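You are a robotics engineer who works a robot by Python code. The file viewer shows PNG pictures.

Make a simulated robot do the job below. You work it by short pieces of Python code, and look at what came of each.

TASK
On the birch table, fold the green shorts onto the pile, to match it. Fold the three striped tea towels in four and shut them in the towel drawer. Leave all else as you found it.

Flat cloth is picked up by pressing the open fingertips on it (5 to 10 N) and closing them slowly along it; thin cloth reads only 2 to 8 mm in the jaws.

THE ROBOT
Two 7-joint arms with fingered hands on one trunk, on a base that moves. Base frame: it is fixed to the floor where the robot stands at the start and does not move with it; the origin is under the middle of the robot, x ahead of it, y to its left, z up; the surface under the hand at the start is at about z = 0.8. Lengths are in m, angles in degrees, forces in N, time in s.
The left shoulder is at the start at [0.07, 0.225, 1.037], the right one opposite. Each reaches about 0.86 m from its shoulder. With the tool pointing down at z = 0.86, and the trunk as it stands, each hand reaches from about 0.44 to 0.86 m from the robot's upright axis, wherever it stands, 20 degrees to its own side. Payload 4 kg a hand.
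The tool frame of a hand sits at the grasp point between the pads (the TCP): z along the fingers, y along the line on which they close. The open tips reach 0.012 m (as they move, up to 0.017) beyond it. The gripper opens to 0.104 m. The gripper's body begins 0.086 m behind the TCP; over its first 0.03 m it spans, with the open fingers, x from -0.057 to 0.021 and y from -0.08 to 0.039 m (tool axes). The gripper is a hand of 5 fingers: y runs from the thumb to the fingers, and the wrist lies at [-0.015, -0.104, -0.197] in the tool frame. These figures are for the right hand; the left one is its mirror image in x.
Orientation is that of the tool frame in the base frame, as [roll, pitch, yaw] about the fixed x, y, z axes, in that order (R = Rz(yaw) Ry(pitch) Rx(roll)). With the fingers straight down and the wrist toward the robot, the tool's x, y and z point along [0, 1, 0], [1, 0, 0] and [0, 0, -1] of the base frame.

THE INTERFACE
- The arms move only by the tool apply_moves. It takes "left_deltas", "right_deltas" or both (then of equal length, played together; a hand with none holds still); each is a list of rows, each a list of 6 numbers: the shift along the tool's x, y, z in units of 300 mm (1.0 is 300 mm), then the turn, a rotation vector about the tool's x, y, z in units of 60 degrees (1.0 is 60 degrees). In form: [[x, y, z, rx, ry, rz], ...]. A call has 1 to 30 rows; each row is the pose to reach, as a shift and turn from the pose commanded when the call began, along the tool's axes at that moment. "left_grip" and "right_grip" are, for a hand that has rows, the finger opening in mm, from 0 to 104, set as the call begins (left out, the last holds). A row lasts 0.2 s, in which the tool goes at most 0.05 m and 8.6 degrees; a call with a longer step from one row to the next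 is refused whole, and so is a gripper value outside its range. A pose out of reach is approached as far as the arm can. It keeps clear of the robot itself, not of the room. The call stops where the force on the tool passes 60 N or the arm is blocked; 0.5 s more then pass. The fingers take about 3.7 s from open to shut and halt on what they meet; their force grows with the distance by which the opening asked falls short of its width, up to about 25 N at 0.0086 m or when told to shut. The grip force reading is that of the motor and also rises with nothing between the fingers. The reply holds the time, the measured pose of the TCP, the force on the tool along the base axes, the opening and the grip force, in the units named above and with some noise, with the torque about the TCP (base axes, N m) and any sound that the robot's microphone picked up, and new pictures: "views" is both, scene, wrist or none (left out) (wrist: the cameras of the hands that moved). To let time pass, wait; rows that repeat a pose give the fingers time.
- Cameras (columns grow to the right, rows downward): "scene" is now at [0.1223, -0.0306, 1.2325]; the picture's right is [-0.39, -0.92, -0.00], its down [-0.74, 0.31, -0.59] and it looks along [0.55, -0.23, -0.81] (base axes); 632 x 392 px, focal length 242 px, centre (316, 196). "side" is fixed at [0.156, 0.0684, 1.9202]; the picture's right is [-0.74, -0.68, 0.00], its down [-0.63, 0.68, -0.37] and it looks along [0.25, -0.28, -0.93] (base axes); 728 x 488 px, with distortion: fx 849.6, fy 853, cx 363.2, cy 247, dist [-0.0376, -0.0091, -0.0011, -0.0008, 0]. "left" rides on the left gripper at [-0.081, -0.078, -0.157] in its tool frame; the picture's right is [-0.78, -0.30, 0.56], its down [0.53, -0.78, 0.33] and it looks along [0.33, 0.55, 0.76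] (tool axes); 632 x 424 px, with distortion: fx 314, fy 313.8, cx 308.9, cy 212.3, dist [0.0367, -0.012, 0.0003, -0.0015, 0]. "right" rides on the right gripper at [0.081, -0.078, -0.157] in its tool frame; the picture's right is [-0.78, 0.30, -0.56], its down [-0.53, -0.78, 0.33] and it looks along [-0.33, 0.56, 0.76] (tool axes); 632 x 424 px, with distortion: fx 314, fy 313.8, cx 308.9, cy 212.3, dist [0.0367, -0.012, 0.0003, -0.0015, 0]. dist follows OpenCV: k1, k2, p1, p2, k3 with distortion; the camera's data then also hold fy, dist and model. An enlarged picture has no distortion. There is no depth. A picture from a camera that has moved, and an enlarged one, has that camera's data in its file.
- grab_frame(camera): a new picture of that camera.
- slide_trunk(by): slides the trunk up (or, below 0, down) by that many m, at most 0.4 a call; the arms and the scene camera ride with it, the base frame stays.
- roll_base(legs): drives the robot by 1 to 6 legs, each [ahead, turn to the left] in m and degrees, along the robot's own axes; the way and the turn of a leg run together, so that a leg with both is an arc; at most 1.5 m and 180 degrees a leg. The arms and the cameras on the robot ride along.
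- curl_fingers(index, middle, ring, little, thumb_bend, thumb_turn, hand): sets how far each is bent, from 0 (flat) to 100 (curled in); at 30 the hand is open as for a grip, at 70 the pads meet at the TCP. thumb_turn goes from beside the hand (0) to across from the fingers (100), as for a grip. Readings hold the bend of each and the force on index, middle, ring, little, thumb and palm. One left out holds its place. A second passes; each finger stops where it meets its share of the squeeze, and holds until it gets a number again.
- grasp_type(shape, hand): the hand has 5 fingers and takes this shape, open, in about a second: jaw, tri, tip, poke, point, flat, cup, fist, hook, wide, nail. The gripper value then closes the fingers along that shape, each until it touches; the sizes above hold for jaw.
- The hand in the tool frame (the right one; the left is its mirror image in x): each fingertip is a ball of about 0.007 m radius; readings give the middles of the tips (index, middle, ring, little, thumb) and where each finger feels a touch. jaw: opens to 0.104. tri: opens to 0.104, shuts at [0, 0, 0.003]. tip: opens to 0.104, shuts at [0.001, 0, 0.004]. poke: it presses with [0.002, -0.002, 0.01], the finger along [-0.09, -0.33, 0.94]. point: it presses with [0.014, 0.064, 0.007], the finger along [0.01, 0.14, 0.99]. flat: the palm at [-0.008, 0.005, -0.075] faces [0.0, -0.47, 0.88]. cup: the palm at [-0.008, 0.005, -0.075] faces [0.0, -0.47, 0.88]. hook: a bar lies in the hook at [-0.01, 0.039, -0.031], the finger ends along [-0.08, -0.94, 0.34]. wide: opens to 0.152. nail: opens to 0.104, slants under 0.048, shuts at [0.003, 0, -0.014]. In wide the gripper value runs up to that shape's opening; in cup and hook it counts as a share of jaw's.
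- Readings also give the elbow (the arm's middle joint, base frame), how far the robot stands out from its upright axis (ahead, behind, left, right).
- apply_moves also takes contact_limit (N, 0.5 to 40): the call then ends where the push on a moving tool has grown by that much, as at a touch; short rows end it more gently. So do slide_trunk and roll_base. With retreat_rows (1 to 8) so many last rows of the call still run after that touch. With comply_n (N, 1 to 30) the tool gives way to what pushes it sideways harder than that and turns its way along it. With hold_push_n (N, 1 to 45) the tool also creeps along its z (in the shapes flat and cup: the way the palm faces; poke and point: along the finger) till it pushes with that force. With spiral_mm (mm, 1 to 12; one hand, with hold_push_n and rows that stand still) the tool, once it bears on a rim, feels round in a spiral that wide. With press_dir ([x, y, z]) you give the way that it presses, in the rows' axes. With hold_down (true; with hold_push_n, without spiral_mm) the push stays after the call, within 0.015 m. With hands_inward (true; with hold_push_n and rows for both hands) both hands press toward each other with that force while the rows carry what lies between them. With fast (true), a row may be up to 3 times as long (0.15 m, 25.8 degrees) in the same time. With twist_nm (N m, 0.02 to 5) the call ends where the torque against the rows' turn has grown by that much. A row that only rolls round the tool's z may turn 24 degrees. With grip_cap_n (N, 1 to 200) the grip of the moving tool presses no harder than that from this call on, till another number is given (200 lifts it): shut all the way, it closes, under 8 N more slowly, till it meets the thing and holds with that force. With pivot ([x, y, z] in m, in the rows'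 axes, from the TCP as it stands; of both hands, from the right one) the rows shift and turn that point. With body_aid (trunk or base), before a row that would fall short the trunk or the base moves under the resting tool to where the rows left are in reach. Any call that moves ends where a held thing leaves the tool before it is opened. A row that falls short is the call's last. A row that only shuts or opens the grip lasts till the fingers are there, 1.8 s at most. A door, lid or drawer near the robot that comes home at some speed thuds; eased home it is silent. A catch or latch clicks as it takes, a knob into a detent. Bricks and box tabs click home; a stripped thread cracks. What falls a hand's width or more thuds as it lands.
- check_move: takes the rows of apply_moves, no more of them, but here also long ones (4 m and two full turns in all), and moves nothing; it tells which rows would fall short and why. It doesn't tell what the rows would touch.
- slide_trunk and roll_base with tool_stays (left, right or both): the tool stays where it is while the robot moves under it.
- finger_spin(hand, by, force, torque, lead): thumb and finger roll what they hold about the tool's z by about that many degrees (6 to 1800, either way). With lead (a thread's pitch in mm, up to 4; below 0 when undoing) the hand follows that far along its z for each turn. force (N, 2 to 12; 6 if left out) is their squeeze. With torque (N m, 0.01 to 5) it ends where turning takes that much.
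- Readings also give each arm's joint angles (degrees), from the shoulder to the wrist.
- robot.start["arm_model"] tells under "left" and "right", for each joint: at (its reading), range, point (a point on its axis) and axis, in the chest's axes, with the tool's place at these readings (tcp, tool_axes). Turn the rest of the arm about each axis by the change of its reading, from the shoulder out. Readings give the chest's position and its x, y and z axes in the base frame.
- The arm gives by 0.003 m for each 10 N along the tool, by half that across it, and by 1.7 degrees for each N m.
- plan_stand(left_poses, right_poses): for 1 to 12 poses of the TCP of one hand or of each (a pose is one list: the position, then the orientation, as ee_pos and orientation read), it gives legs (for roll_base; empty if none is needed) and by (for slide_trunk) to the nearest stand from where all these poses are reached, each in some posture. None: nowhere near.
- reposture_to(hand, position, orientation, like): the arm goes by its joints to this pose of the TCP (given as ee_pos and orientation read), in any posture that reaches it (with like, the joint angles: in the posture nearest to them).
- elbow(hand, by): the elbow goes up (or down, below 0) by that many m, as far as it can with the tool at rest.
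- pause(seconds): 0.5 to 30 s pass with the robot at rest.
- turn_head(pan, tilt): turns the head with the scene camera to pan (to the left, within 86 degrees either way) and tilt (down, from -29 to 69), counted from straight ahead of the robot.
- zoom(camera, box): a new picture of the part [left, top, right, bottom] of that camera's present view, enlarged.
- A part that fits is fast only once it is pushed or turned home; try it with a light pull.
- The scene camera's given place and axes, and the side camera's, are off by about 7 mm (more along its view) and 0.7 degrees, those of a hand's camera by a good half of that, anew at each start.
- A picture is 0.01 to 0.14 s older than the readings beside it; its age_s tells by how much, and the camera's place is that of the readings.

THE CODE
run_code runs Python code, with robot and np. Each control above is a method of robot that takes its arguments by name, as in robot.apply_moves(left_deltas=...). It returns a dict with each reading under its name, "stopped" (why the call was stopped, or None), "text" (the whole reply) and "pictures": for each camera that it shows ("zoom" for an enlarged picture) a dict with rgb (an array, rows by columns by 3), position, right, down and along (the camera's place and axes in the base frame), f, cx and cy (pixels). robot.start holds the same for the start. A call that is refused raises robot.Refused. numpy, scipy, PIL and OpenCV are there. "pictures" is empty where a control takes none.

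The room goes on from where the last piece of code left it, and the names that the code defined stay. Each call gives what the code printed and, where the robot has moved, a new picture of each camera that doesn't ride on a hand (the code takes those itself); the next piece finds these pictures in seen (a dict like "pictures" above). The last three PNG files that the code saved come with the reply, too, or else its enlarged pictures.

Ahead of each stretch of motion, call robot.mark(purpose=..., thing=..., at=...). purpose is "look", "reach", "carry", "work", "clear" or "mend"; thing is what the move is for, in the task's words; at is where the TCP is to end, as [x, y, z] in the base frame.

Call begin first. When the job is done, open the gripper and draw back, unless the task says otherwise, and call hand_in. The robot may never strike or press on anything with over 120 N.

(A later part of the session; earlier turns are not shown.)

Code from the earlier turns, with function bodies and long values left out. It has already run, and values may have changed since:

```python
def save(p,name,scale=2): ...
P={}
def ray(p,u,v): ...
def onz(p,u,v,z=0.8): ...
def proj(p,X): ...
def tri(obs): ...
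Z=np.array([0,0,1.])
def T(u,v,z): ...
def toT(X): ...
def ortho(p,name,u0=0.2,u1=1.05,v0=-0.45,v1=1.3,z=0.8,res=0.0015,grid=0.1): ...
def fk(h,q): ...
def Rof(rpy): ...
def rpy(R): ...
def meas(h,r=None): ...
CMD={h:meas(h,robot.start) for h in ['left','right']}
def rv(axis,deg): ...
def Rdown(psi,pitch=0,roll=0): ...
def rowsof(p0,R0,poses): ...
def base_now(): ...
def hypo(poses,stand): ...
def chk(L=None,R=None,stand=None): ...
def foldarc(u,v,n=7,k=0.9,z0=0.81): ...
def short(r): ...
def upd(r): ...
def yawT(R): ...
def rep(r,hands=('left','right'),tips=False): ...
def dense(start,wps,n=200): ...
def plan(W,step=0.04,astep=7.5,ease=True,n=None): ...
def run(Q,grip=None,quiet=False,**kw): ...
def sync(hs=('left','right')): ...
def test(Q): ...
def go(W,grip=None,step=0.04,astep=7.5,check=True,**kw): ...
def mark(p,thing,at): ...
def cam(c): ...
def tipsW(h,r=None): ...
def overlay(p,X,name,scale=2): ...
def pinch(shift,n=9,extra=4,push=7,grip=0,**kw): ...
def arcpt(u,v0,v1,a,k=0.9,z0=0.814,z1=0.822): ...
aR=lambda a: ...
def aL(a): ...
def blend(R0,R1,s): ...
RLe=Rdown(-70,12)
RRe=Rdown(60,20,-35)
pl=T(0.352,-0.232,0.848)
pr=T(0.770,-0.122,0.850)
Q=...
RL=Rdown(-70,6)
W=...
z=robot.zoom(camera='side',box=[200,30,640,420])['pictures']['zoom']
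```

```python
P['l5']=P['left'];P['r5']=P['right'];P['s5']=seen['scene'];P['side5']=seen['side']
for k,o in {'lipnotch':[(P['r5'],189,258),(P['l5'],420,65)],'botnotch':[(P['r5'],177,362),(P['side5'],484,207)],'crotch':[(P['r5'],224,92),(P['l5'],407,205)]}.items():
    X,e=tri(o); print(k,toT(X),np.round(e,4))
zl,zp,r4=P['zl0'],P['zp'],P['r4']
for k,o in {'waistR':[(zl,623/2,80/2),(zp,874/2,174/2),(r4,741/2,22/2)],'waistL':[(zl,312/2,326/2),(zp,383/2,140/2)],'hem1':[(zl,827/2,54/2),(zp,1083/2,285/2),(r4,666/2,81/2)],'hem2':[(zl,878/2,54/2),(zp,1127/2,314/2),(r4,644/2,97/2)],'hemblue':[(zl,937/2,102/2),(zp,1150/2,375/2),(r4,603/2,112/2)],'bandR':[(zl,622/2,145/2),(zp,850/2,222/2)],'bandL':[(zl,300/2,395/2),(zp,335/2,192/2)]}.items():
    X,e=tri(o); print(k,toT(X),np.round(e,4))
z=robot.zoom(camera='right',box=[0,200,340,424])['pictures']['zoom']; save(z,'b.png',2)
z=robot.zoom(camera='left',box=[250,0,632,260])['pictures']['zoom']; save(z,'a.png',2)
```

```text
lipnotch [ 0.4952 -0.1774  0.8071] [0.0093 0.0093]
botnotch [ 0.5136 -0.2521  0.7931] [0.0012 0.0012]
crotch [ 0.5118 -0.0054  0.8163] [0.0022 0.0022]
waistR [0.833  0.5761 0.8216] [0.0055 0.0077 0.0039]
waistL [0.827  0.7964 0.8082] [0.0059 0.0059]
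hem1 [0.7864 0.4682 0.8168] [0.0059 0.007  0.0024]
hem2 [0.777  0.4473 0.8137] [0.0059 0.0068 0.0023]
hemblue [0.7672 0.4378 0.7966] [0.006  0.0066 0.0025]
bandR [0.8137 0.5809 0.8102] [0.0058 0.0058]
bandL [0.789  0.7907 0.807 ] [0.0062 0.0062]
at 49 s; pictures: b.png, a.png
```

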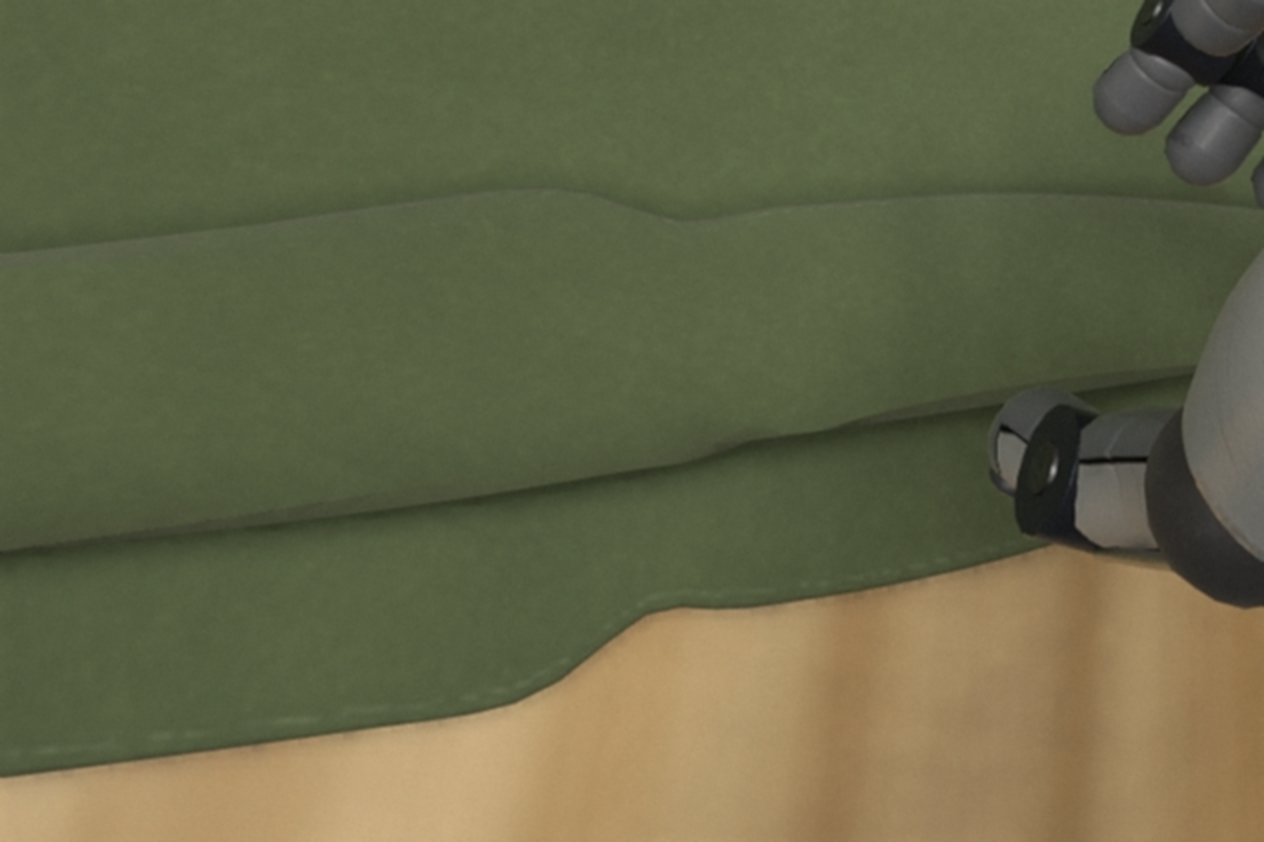

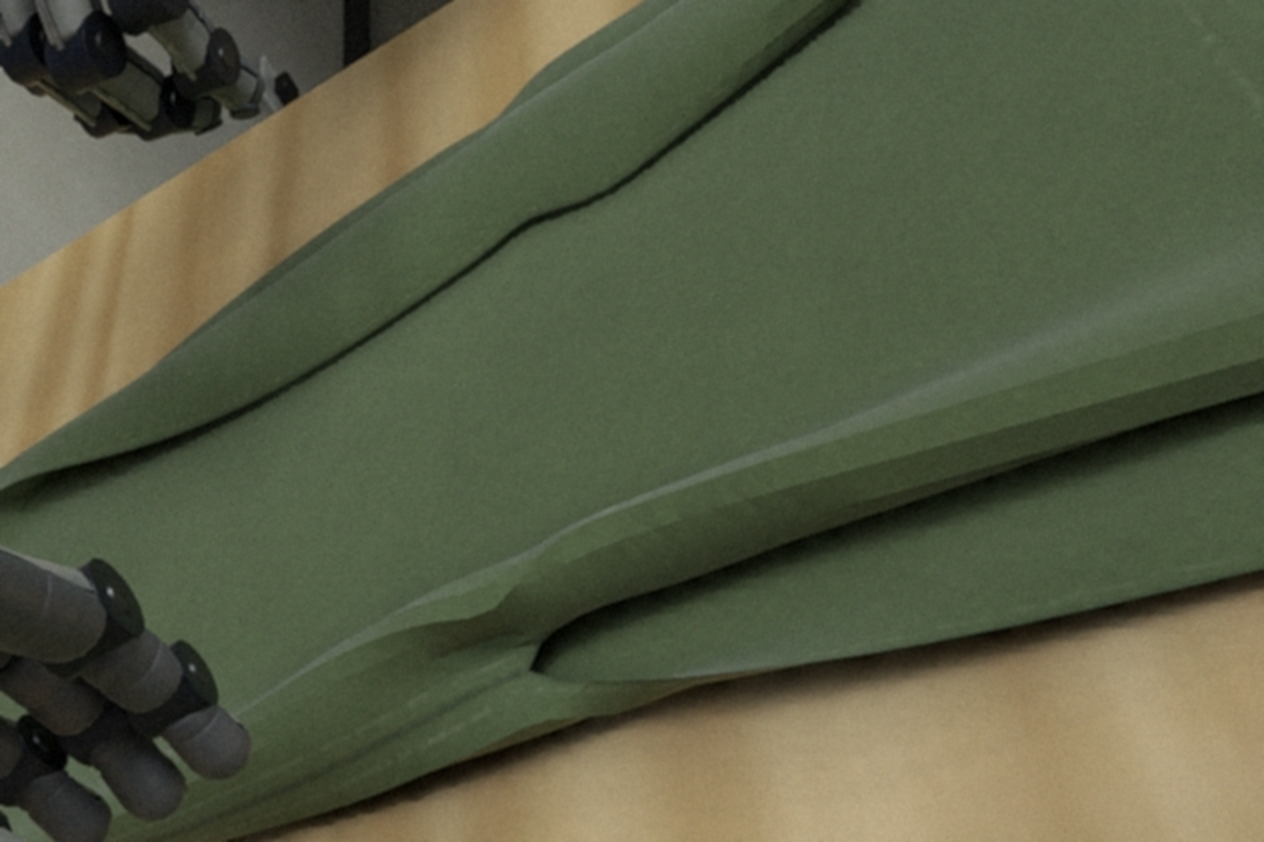

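```python
RL=Rdown(-83,8)
Rk=Rdown(88,-18)
def tcp_for(tip_pos,R,tip=(-0.003,0.059,0.004)): return tip_pos-R@np.array(tip)
rk0=tcp_for(T(0.53,-0.135,0.84),Rk)
gl=T(0.545,-0.001,0.828)
mark('reach','the green shorts',gl-0.012*Z)
r=go({'left':[(T(0.546,0.01,0.865),RL),(gl,RL)],'right':[(rk0+0.015*Z,Rdown(82,-12)),(rk0,Rk)]},grip={'left':58,'right':104},step=0.02,astep=4,quiet=True)
r=run({'left':[CMD['left']]*8},hold_push_n=7,quiet=True)
rep(r,tips=True)
for c in ['left','right']: P[c]=cam(c); save(P[c],c+'.png')
```

```text
t 52.6 stopped: None
  left T [ 0.546  -0.0028  0.8166] err mm [0.4 0.2 2.8] ang 0.0 F [-1.2  1.1  6.6] gap 0.0582 gf 0.1 [0.0, 0.0, 0.0, 0.0, 5.4, 0.1] q [78.2, 13.3, -79.9, 75.2, 104.4, -57.6, -40.6] elb [0.33 0.35 0.98]
    tips [[np.float64(0.545), np.float64(-0.039), np.float64(0.818)], [np.float64(0.561), np.float64(-0.036), np.float64(0.817)], [np.float64(0.579), np.float64(-0.036), np.float64(0.822)], [np.float64(0.592), np.float64(-0.035), np.float64(0.834)], [np.float64(0.541), np.float64(0.032), np.float64(0.809)]]
  right T [ 0.5244 -0.1898  0.8617] err mm [-0.7 -0.1 -0.3] ang 0.2 F [ 0.  -0.9  0. ] gap 0.095 gf 0.1 [0.1, 0.0, 0.0, 0.0, 0.0, 0.0] q [57.1, 53.1, -38.0, 103.4, 87.2, -102.0, -35.1] elb [ 0.34 -0.42  0.94]
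    tips [[np.float64(0.52), np.float64(-0.134), np.float64(0.842)], [np.float64(0.538), np.float64(-0.135), np.float64(0.84)], [np.float64(0.554), np.float64(-0.134), np.float64(0.843)], [np.float64(0.569), np.float64(-0.132), np.float64(0.862)], [np.float64(0.523), np.float64(-0.247), np.float64(0.878)]]
  * left_mean force : [-0.35, 1.17, 2.89]
  * left_touch : [None, None, None, None, [-0.0032, -0.0407, 0.0119]]
  * right_mean force : [-0.29, -0.73, -0.01]
  * left joints allow a turn about the tool's z of : [60.0, -180.0]
at 54 s; pictures: scene, side, left.png, right.png
```

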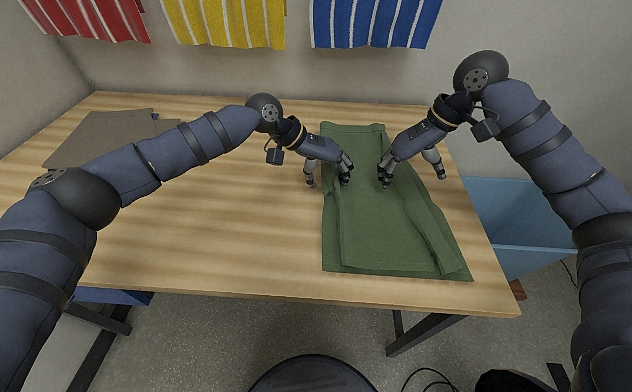

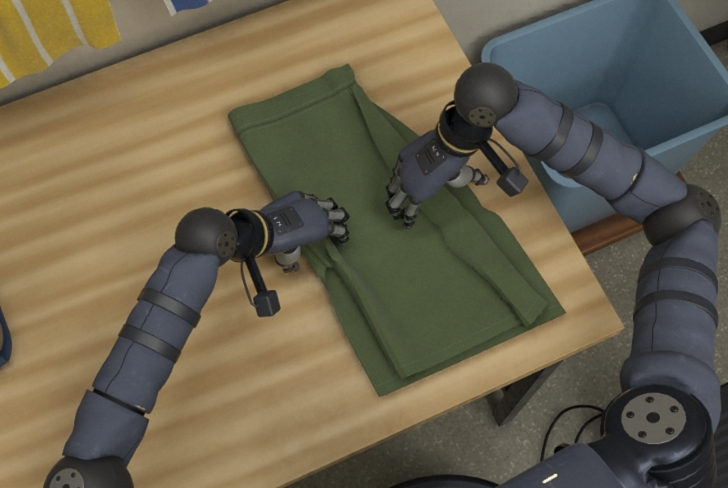

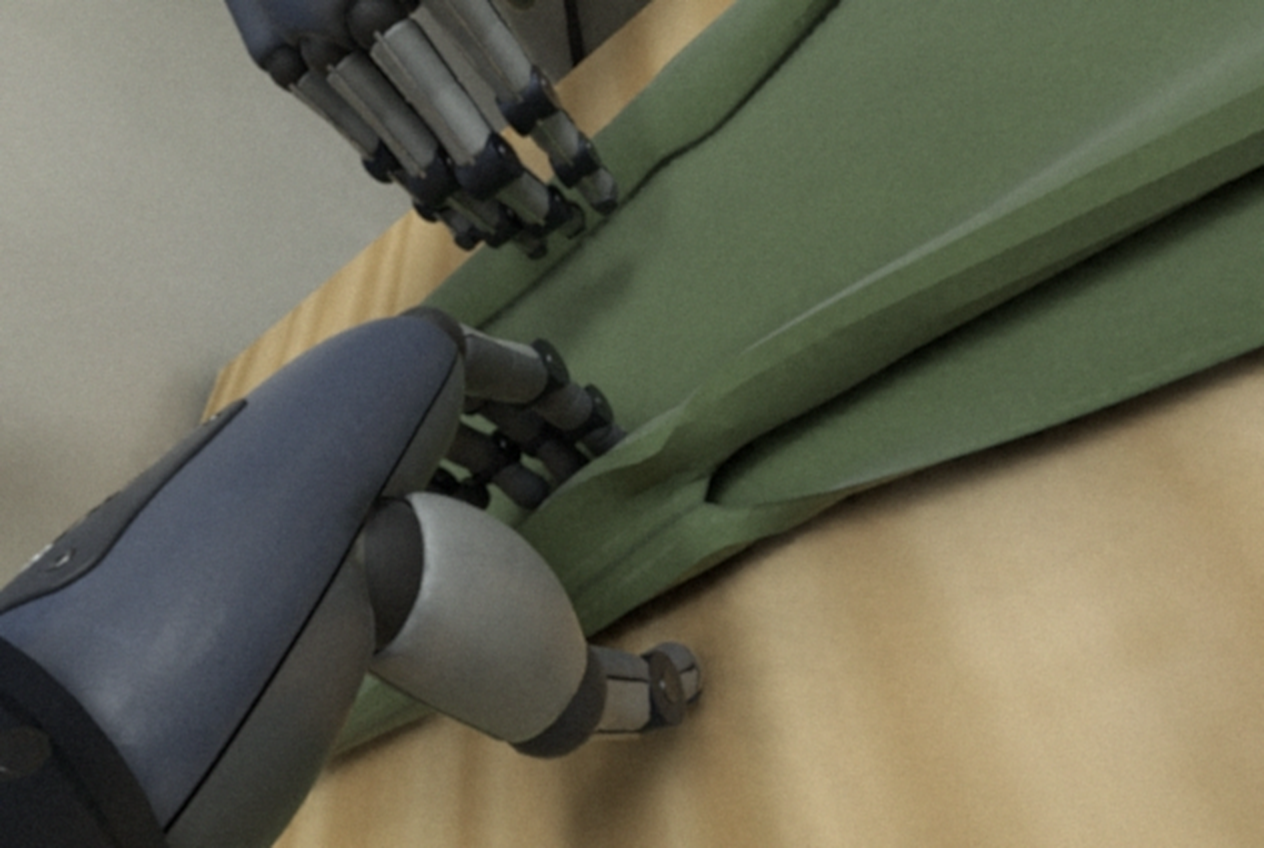

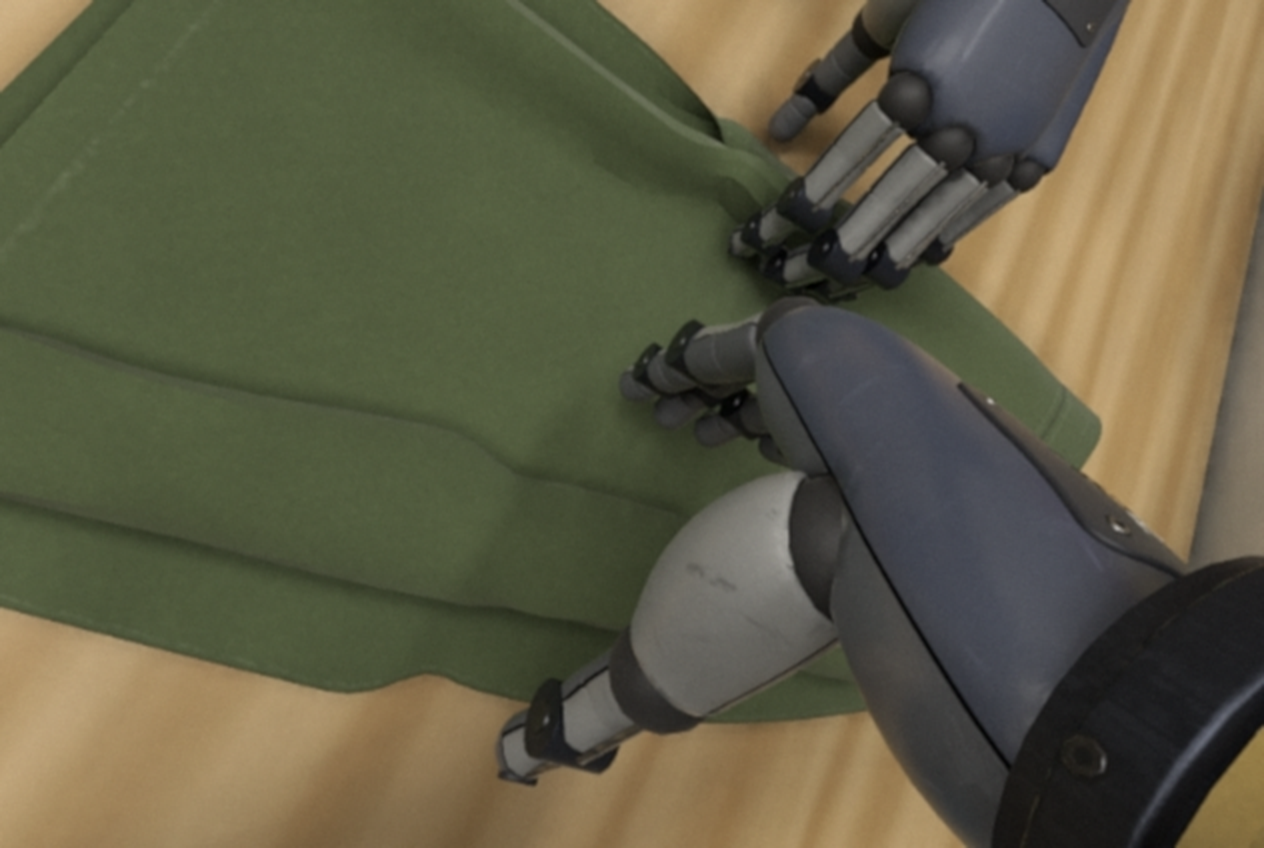

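```python
yy=RL[:,1].copy(); yy[2]=0
mark('work','the green shorts',CMD['left'][0]+0.008*yy)
r=pinch({'left':0.008*yy},n=11,extra=4)
print(r['left_fingertips'])
for c in ['left','right']: P[c]=cam(c); save(P[c],c+'.png')
```

```text
t 59.5 stopped: None
  left T [ 0.5469 -0.0102  0.8148] err mm [0.3 0.6 1. ] ang 0.4 F [-1.9  3.3  6.1] gap 0.0 gf 24.7 [0.1, 0.1, 0.1, 0.1, 0.0, 0.0] q [77.8, 12.2, -79.8, 74.3, 104.0, -57.2, -40.5] elb [0.33 0.34 0.98]
  * left_mean force : [-0.54, 3.79, 6.14]
  * right_mean force : [-0.46, -0.63, -0.11]
  * left joints allow a turn about the tool's z of : [60.0, -170.0]
[[-0.0058, 0.0037, 0.0042], [0.012, 0.0041, 0.0027], [0.0278, -0.0005, 0.0008], [0.0419, 0.0013, -0.0113], [-0.0002, -0.0128, 0.0032]]
at 61 s; pictures: scene, side, left.png, right.png
```

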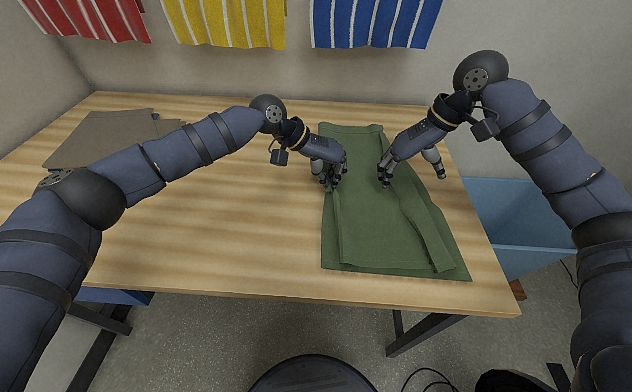

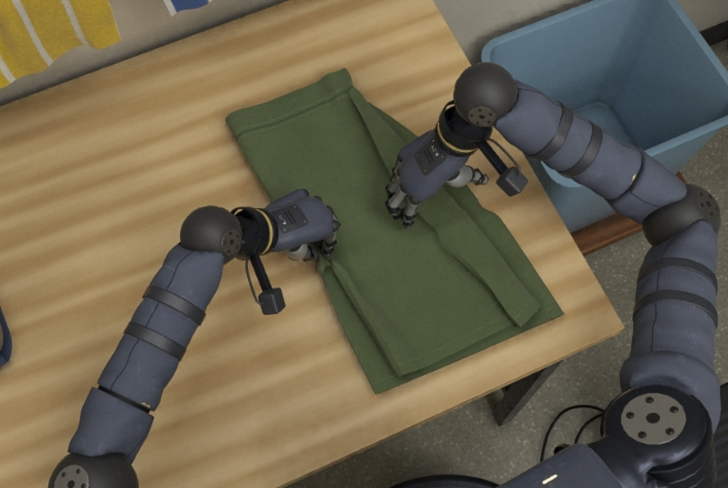

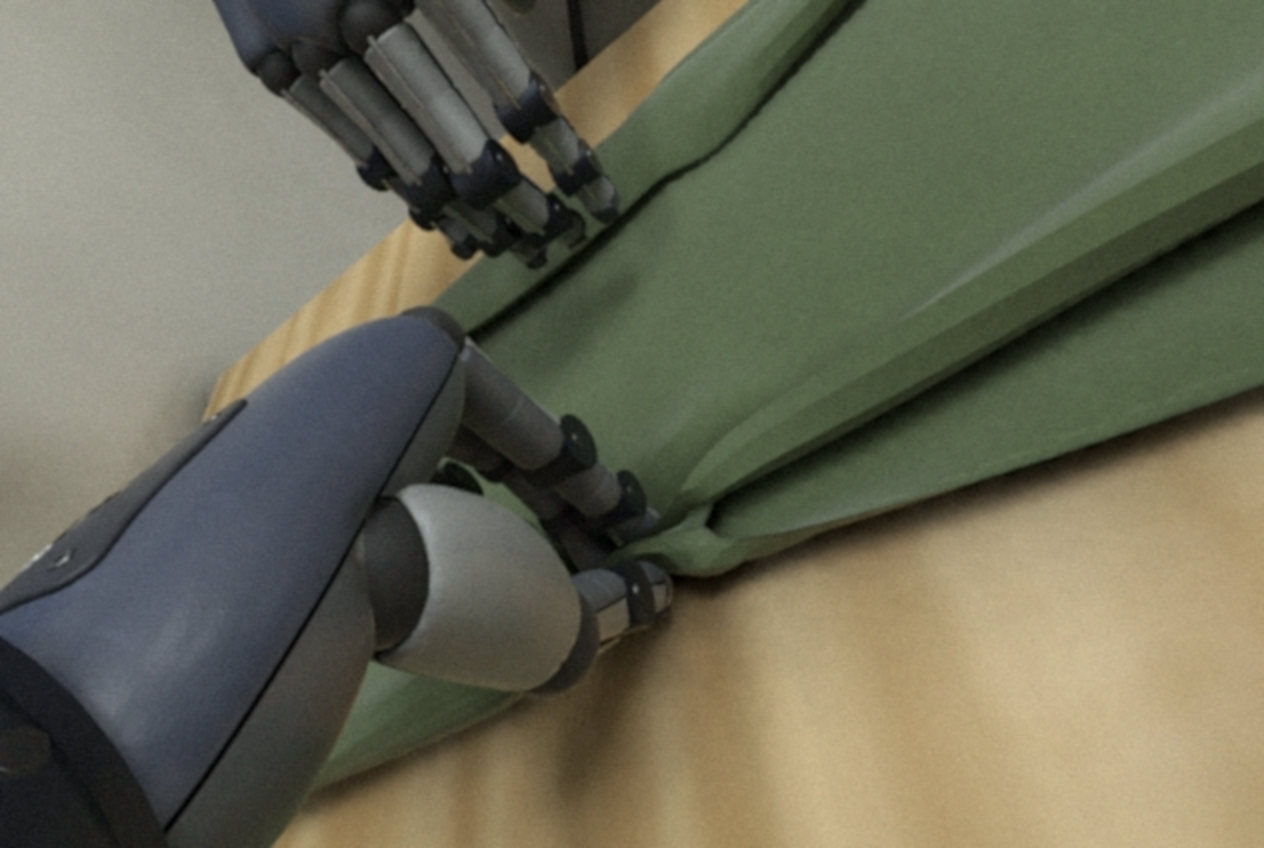

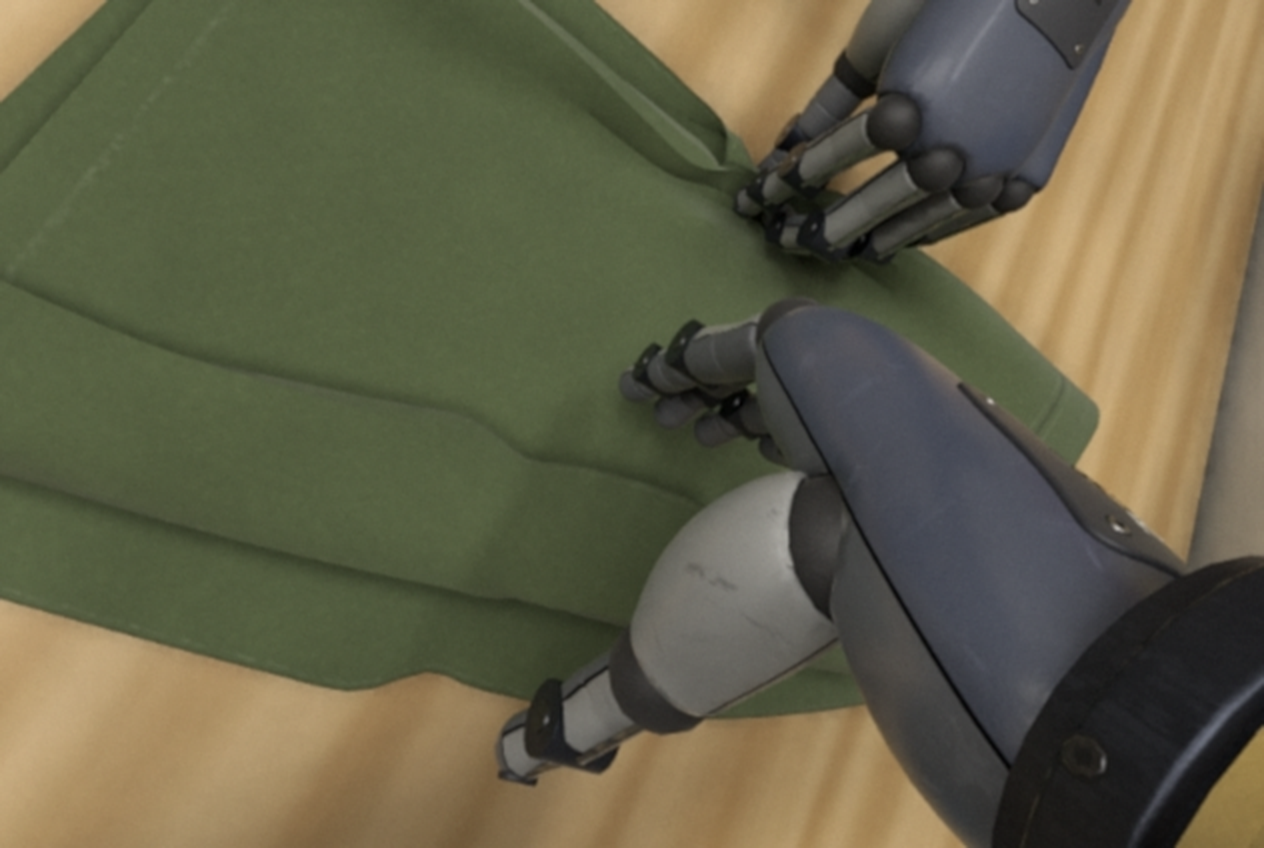

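```python
tipm=(-0.011,0.059,0.004)
W={'right':[(tcp_for(T(0.535,-0.133,0.822),Rk,tipm),Rk),(tcp_for(T(0.535,-0.142,0.8165),Rk,tipm),Rk),(tcp_for(T(0.535,-0.20,0.817),Rk,tipm),Rk),(tcp_for(T(0.535,-0.285,0.815),Rk,tipm),Rk),(tcp_for(T(0.535,-0.30,0.835),Rk,tipm),Rk)]}
mark('mend','the green shorts',W['right'][-1][0])
r=go(W,step=0.013)
for c in ['left','right']: P[c]=cam(c); save(P[c],c+'.png')
```

```text
t 64.6 stopped: None
  right T [ 0.5218 -0.3542  0.8571] err mm [-0.3  0.3  0.1] ang 0.2 F [-0.1 -0.  -0.8] gap 0.095 gf 0.0 [0.0, 0.0, 0.0, 0.1, 0.1, 0.0] q [46.2, 72.8, -29.6, 94.5, 96.1, -99.2, -59.4] elb [ 0.26 -0.5   0.98]
  * right joints allow a turn about the tool's z of : [130.0, -130.0]
at 66 s; pictures: scene, side, left.png, right.png
```

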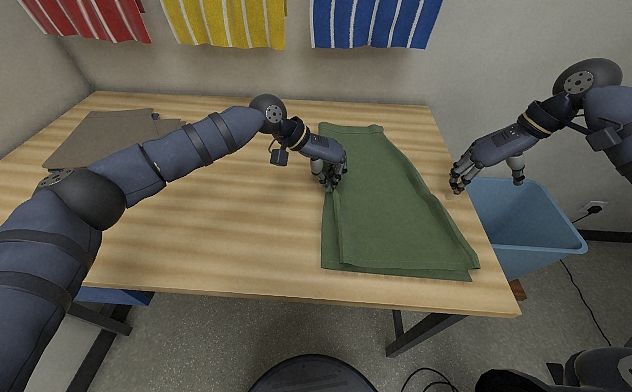

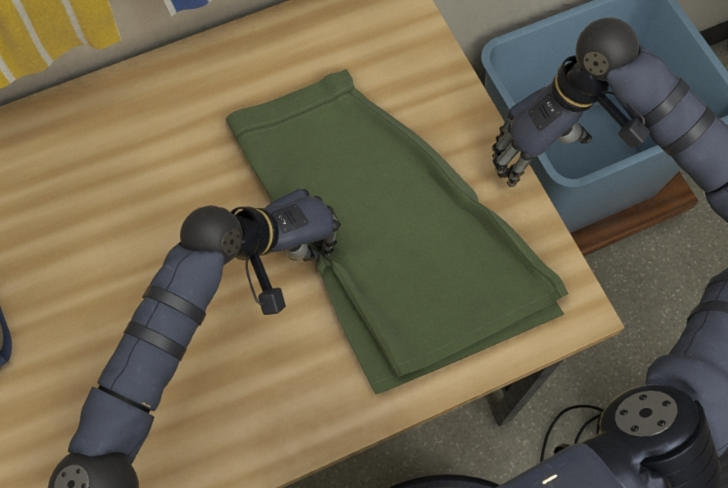

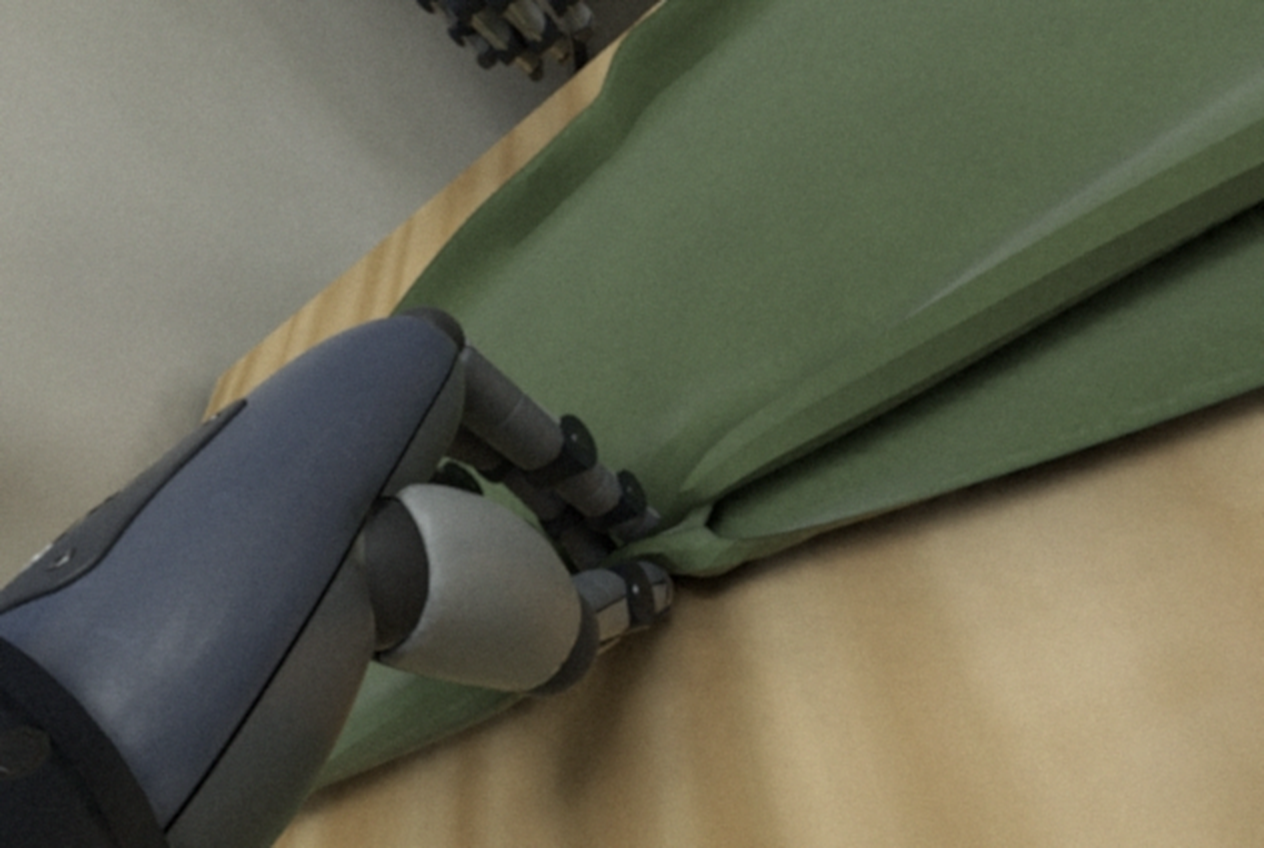

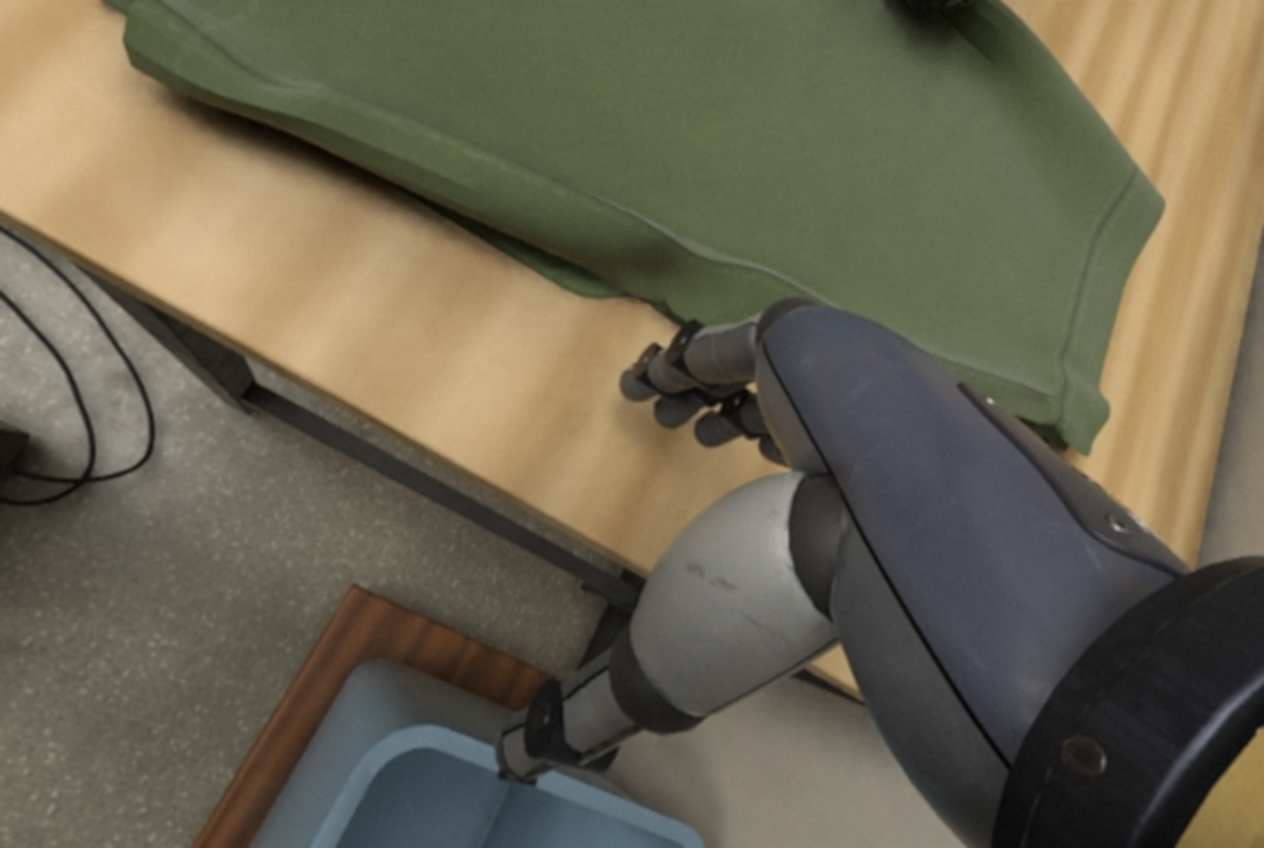

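```python
z=robot.zoom(camera='side',box=[200,30,640,420])['pictures']['zoom']
ortho(z,'a.png',u0=0.25,u1=0.9,v0=-0.38,v1=0.2,z=0.808,res=0.0007,grid=0.05)
for uv in [(600,297),(660,303),(685,322)]: print(toT(onz(P['right'],uv[0]/2,uv[1]/2,0.804)))
RR=Rdown(86,7)
gr=T(0.547,-0.230,0.830)
mark('reach','the green shorts',gr-0.012*Z)
r=go({'right':[(T(0.535,-0.285,0.875),Rdown(87,-5)),(T(0.546,-0.236,0.858),RR),(gr,RR)]},grip={'right':62},step=0.02,astep=4,quiet=True)
r=run({'right':[CMD['right']]*9},hold_push_n=7,quiet=True)
rep(r,tips=True)
for c in ['right']: P[c]=cam(c); save(P[c],c+'.png')
```

```text
[ 0.4957 -0.265   0.804 ]
[ 0.5198 -0.2509  0.804 ]
[ 0.5339 -0.251   0.804 ]
t 72.3 stopped: None
  left T [ 0.5468 -0.0105  0.8148] err mm [0.2 0.6 3.8] ang 0.0 F [-1.3  2.5  5.8] gap 0.0 gf 24.9 [0.0, 0.0, 0.0, 0.1, 0.0, 0.0] q [77.7, 12.2, -79.9, 74.3, 104.0, -57.0, -40.7] elb [0.33 0.34 0.98]
    tips [[np.float64(0.542), np.float64(-0.015), np.float64(0.811)], [np.float64(0.559), np.float64(-0.013), np.float64(0.813)], [np.float64(0.574), np.float64(-0.007), np.float64(0.814)], [np.float64(0.588), np.float64(-0.005), np.float64(0.826)], [np.float64(0.545), np.float64(0.002), np.float64(0.81)]]
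  right T [ 0.5461 -0.2274  0.8164] err mm [-1.1  0.7  3.9] ang 0.0 F [-1.2  0.5  6.8] gap 0.0614 gf 0.0 [0.1, 0.0, 0.0, 0.0, 7.4, 0.0] q [37.0, 62.7, -26.0, 93.5, 105.8, -81.4, -58.1] elb [ 0.27 -0.47  0.93]
    tips [[np.float64(0.542), np.float64(-0.188), np.float64(0.816)], [np.float64(0.56), np.float64(-0.19), np.float64(0.817)], [np.float64(0.575), np.float64(-0.19), np.float64(0.821)], [np.float64(0.59), np.float64(-0.195), np.float64(0.832)], [np.float64(0.544), np.float64(-0.265), np.float64(0.809)]]
  * left_mean force : [-0.37, 2.74, 5.42]
  * right_mean force : [-0.68, 0.68, 2.94]
  * right_touch : [None, None, None, None, [0.0046, -0.044, 0.0111]]
  * right joints allow a turn about the tool's z of : [200.0, -130.0]
at 72 s; pictures: scene, side, a.png, right.png
```

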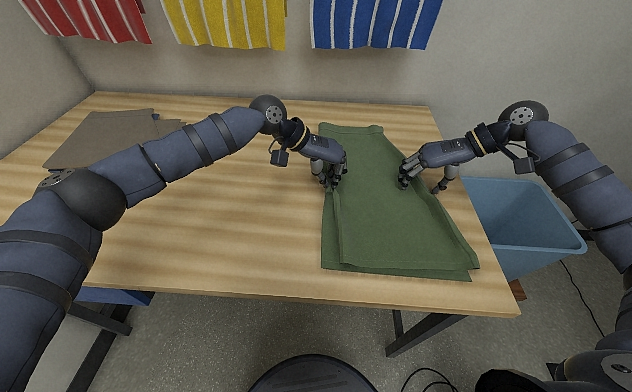

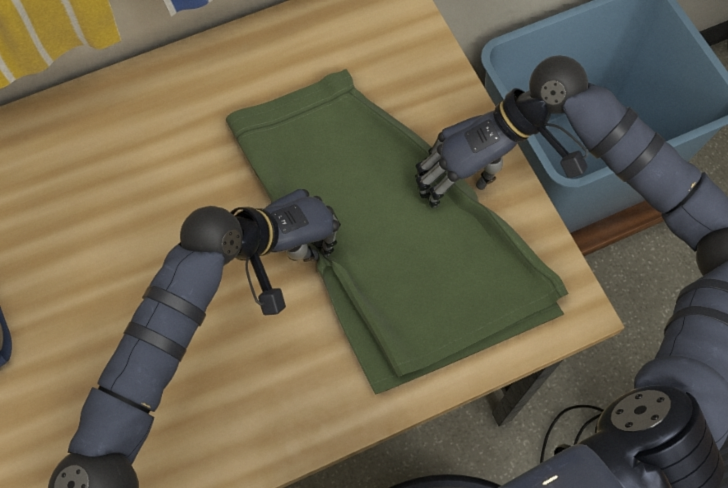

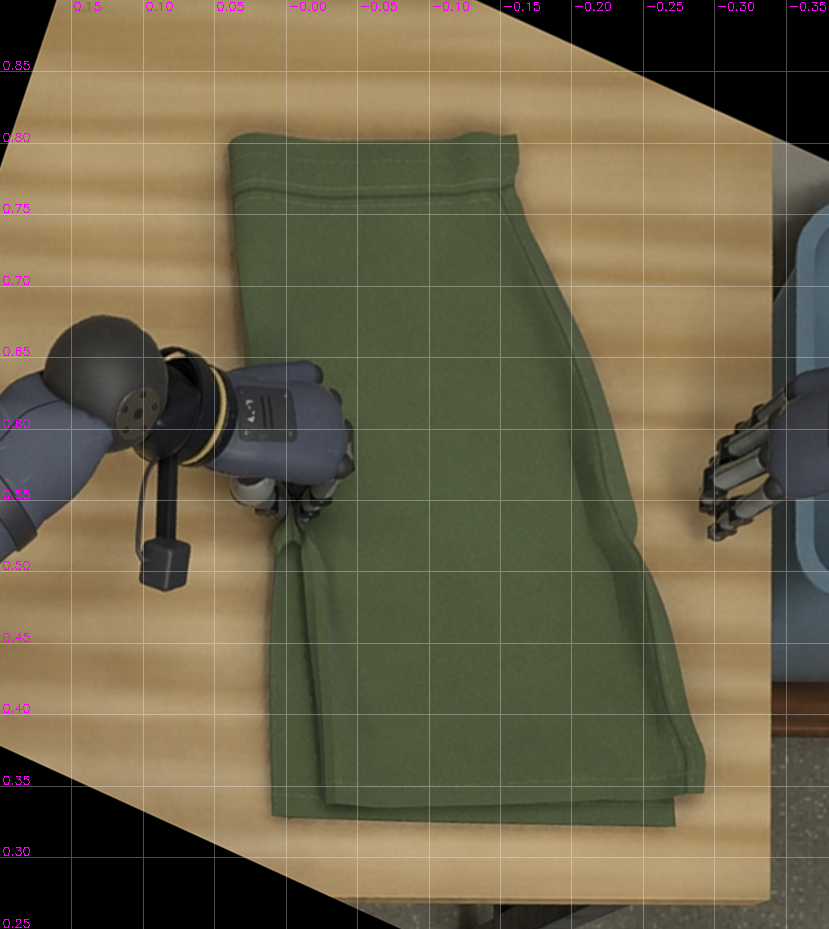

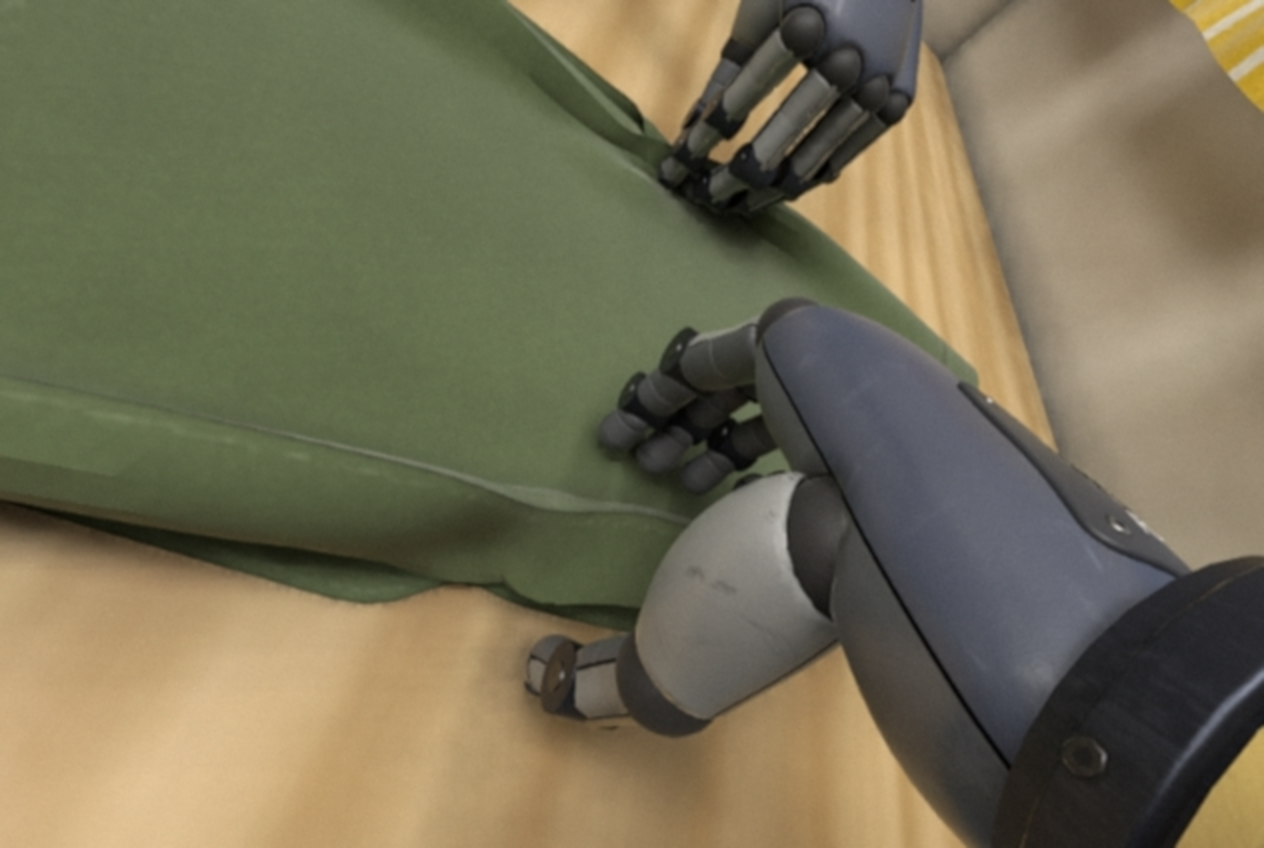

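```python
yy=RR[:,1].copy(); yy[2]=0
mark('work','the green shorts',CMD['right'][0]+0.016*yy)
r=pinch({'right':0.016*yy},n=11,extra=4)
print(r['right_fingertips'])
P['right']=cam('right'); save(P['right'],'right.png')
z=robot.zoom(camera='right',box=[180,220,360,350])['pictures']['zoom']; save(z,'a.png',1.5)
```

```text
t 75.8 stopped: None
  right T [ 0.5479 -0.2113  0.8145] err mm [-0.4  1.   2. ] ang 0.5 F [-1.7 -0.2  5.9] gap 0.0003 gf 25.4 [0.0, 0.1, 0.1, 0.1, 0.0, 0.0] q [37.7, 60.9, -26.7, 94.1, 104.6, -80.6, -56.5] elb [ 0.28 -0.46  0.92]
  * left_mean force : [-0.36, 2.16, 5.13]
  * right_mean force : [-0.94, -0.26, 5.05]
  * right joints allow a turn about the tool's z of : [200.0, -130.0]
[[0.0069, -0.0051, 0.002], [-0.0122, -0.0035, 0.002], [-0.0276, 0.0002, -0.0001], [-0.0418, 0.0399, -0.0121], [0.0007, -0.018, 0.0024]]
at 76 s; pictures: scene, side, right.png, a.png
```

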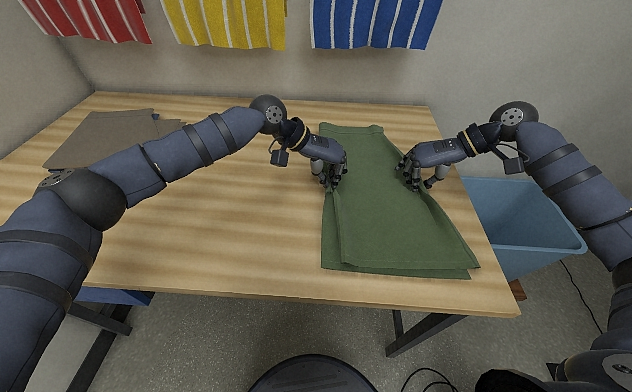

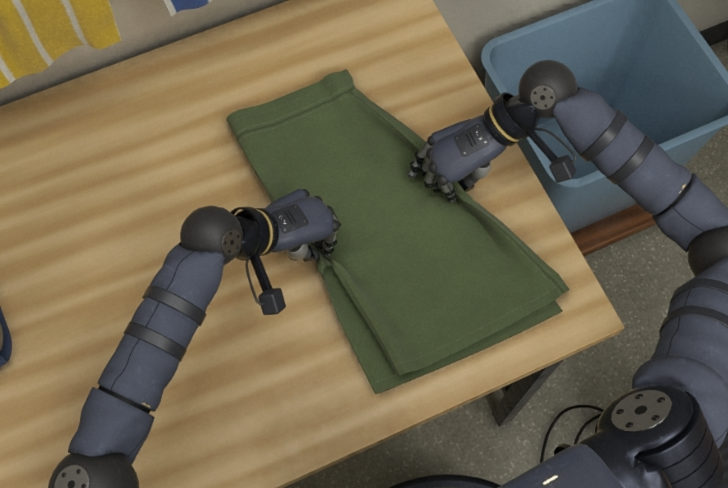

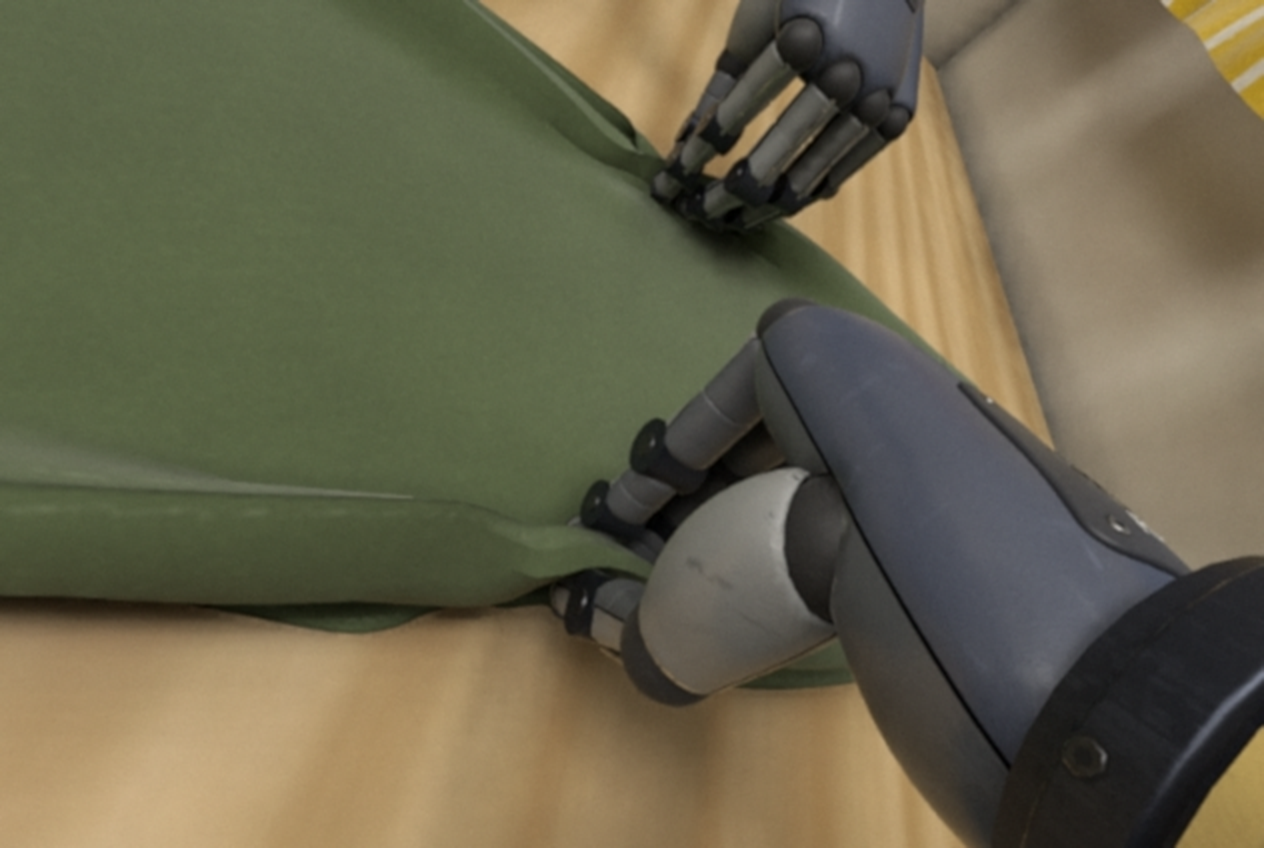

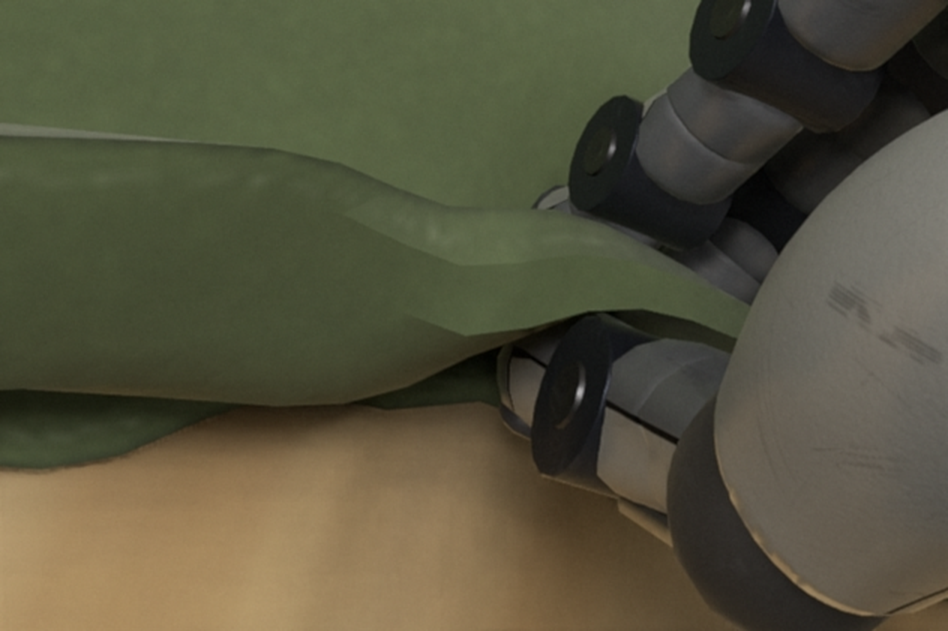

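```python
pl=T(0.547,-0.0105,0.86); pr=T(0.548,-0.2113,0.86)
mark('carry','the green shorts',pl+0.25*Z)
r=go({'left':[(pl,RL)],'right':[(pr,RR)]},step=0.012)
for c in ['left','right']: P[c]=cam(c); save(P[c],c+'.png')
z=robot.zoom(camera='right',box=[140,220,420,400])['pictures']['zoom']; save(z,'a.png',1.5)
```

```text
t 77.6 stopped: None
  left T [ 0.5475 -0.011   0.8594] err mm [ 0.5 -0.5 -0.6] ang 0.1 F [-1.1 -1.  -1.8] gap 0.0 gf 25.3 [0.1, 0.0, 0.0, 0.0, 0.0, 0.0] q [81.4, 12.0, -77.3, 74.9, 105.0, -60.8, -37.8] elb [0.33 0.34 1.  ]
  right T [ 0.5484 -0.2112  0.8603] err mm [0.4 0.1 0.3] ang 0.2 F [-1.1  1.  -1.1] gap 0.0 gf 25.1 [0.1, 0.0, 0.0, 0.0, 0.0, 0.0] q [43.1, 61.3, -25.8, 95.2, 105.7, -84.9, -51.4] elb [ 0.29 -0.46  0.94]
  * left joints allow a turn about the tool's z of : [60.0, -170.0]
  * right joints allow a turn about the tool's z of : [200.0, -130.0]
at 78 s; pictures: scene, side, left.png, right.png, a.png
```

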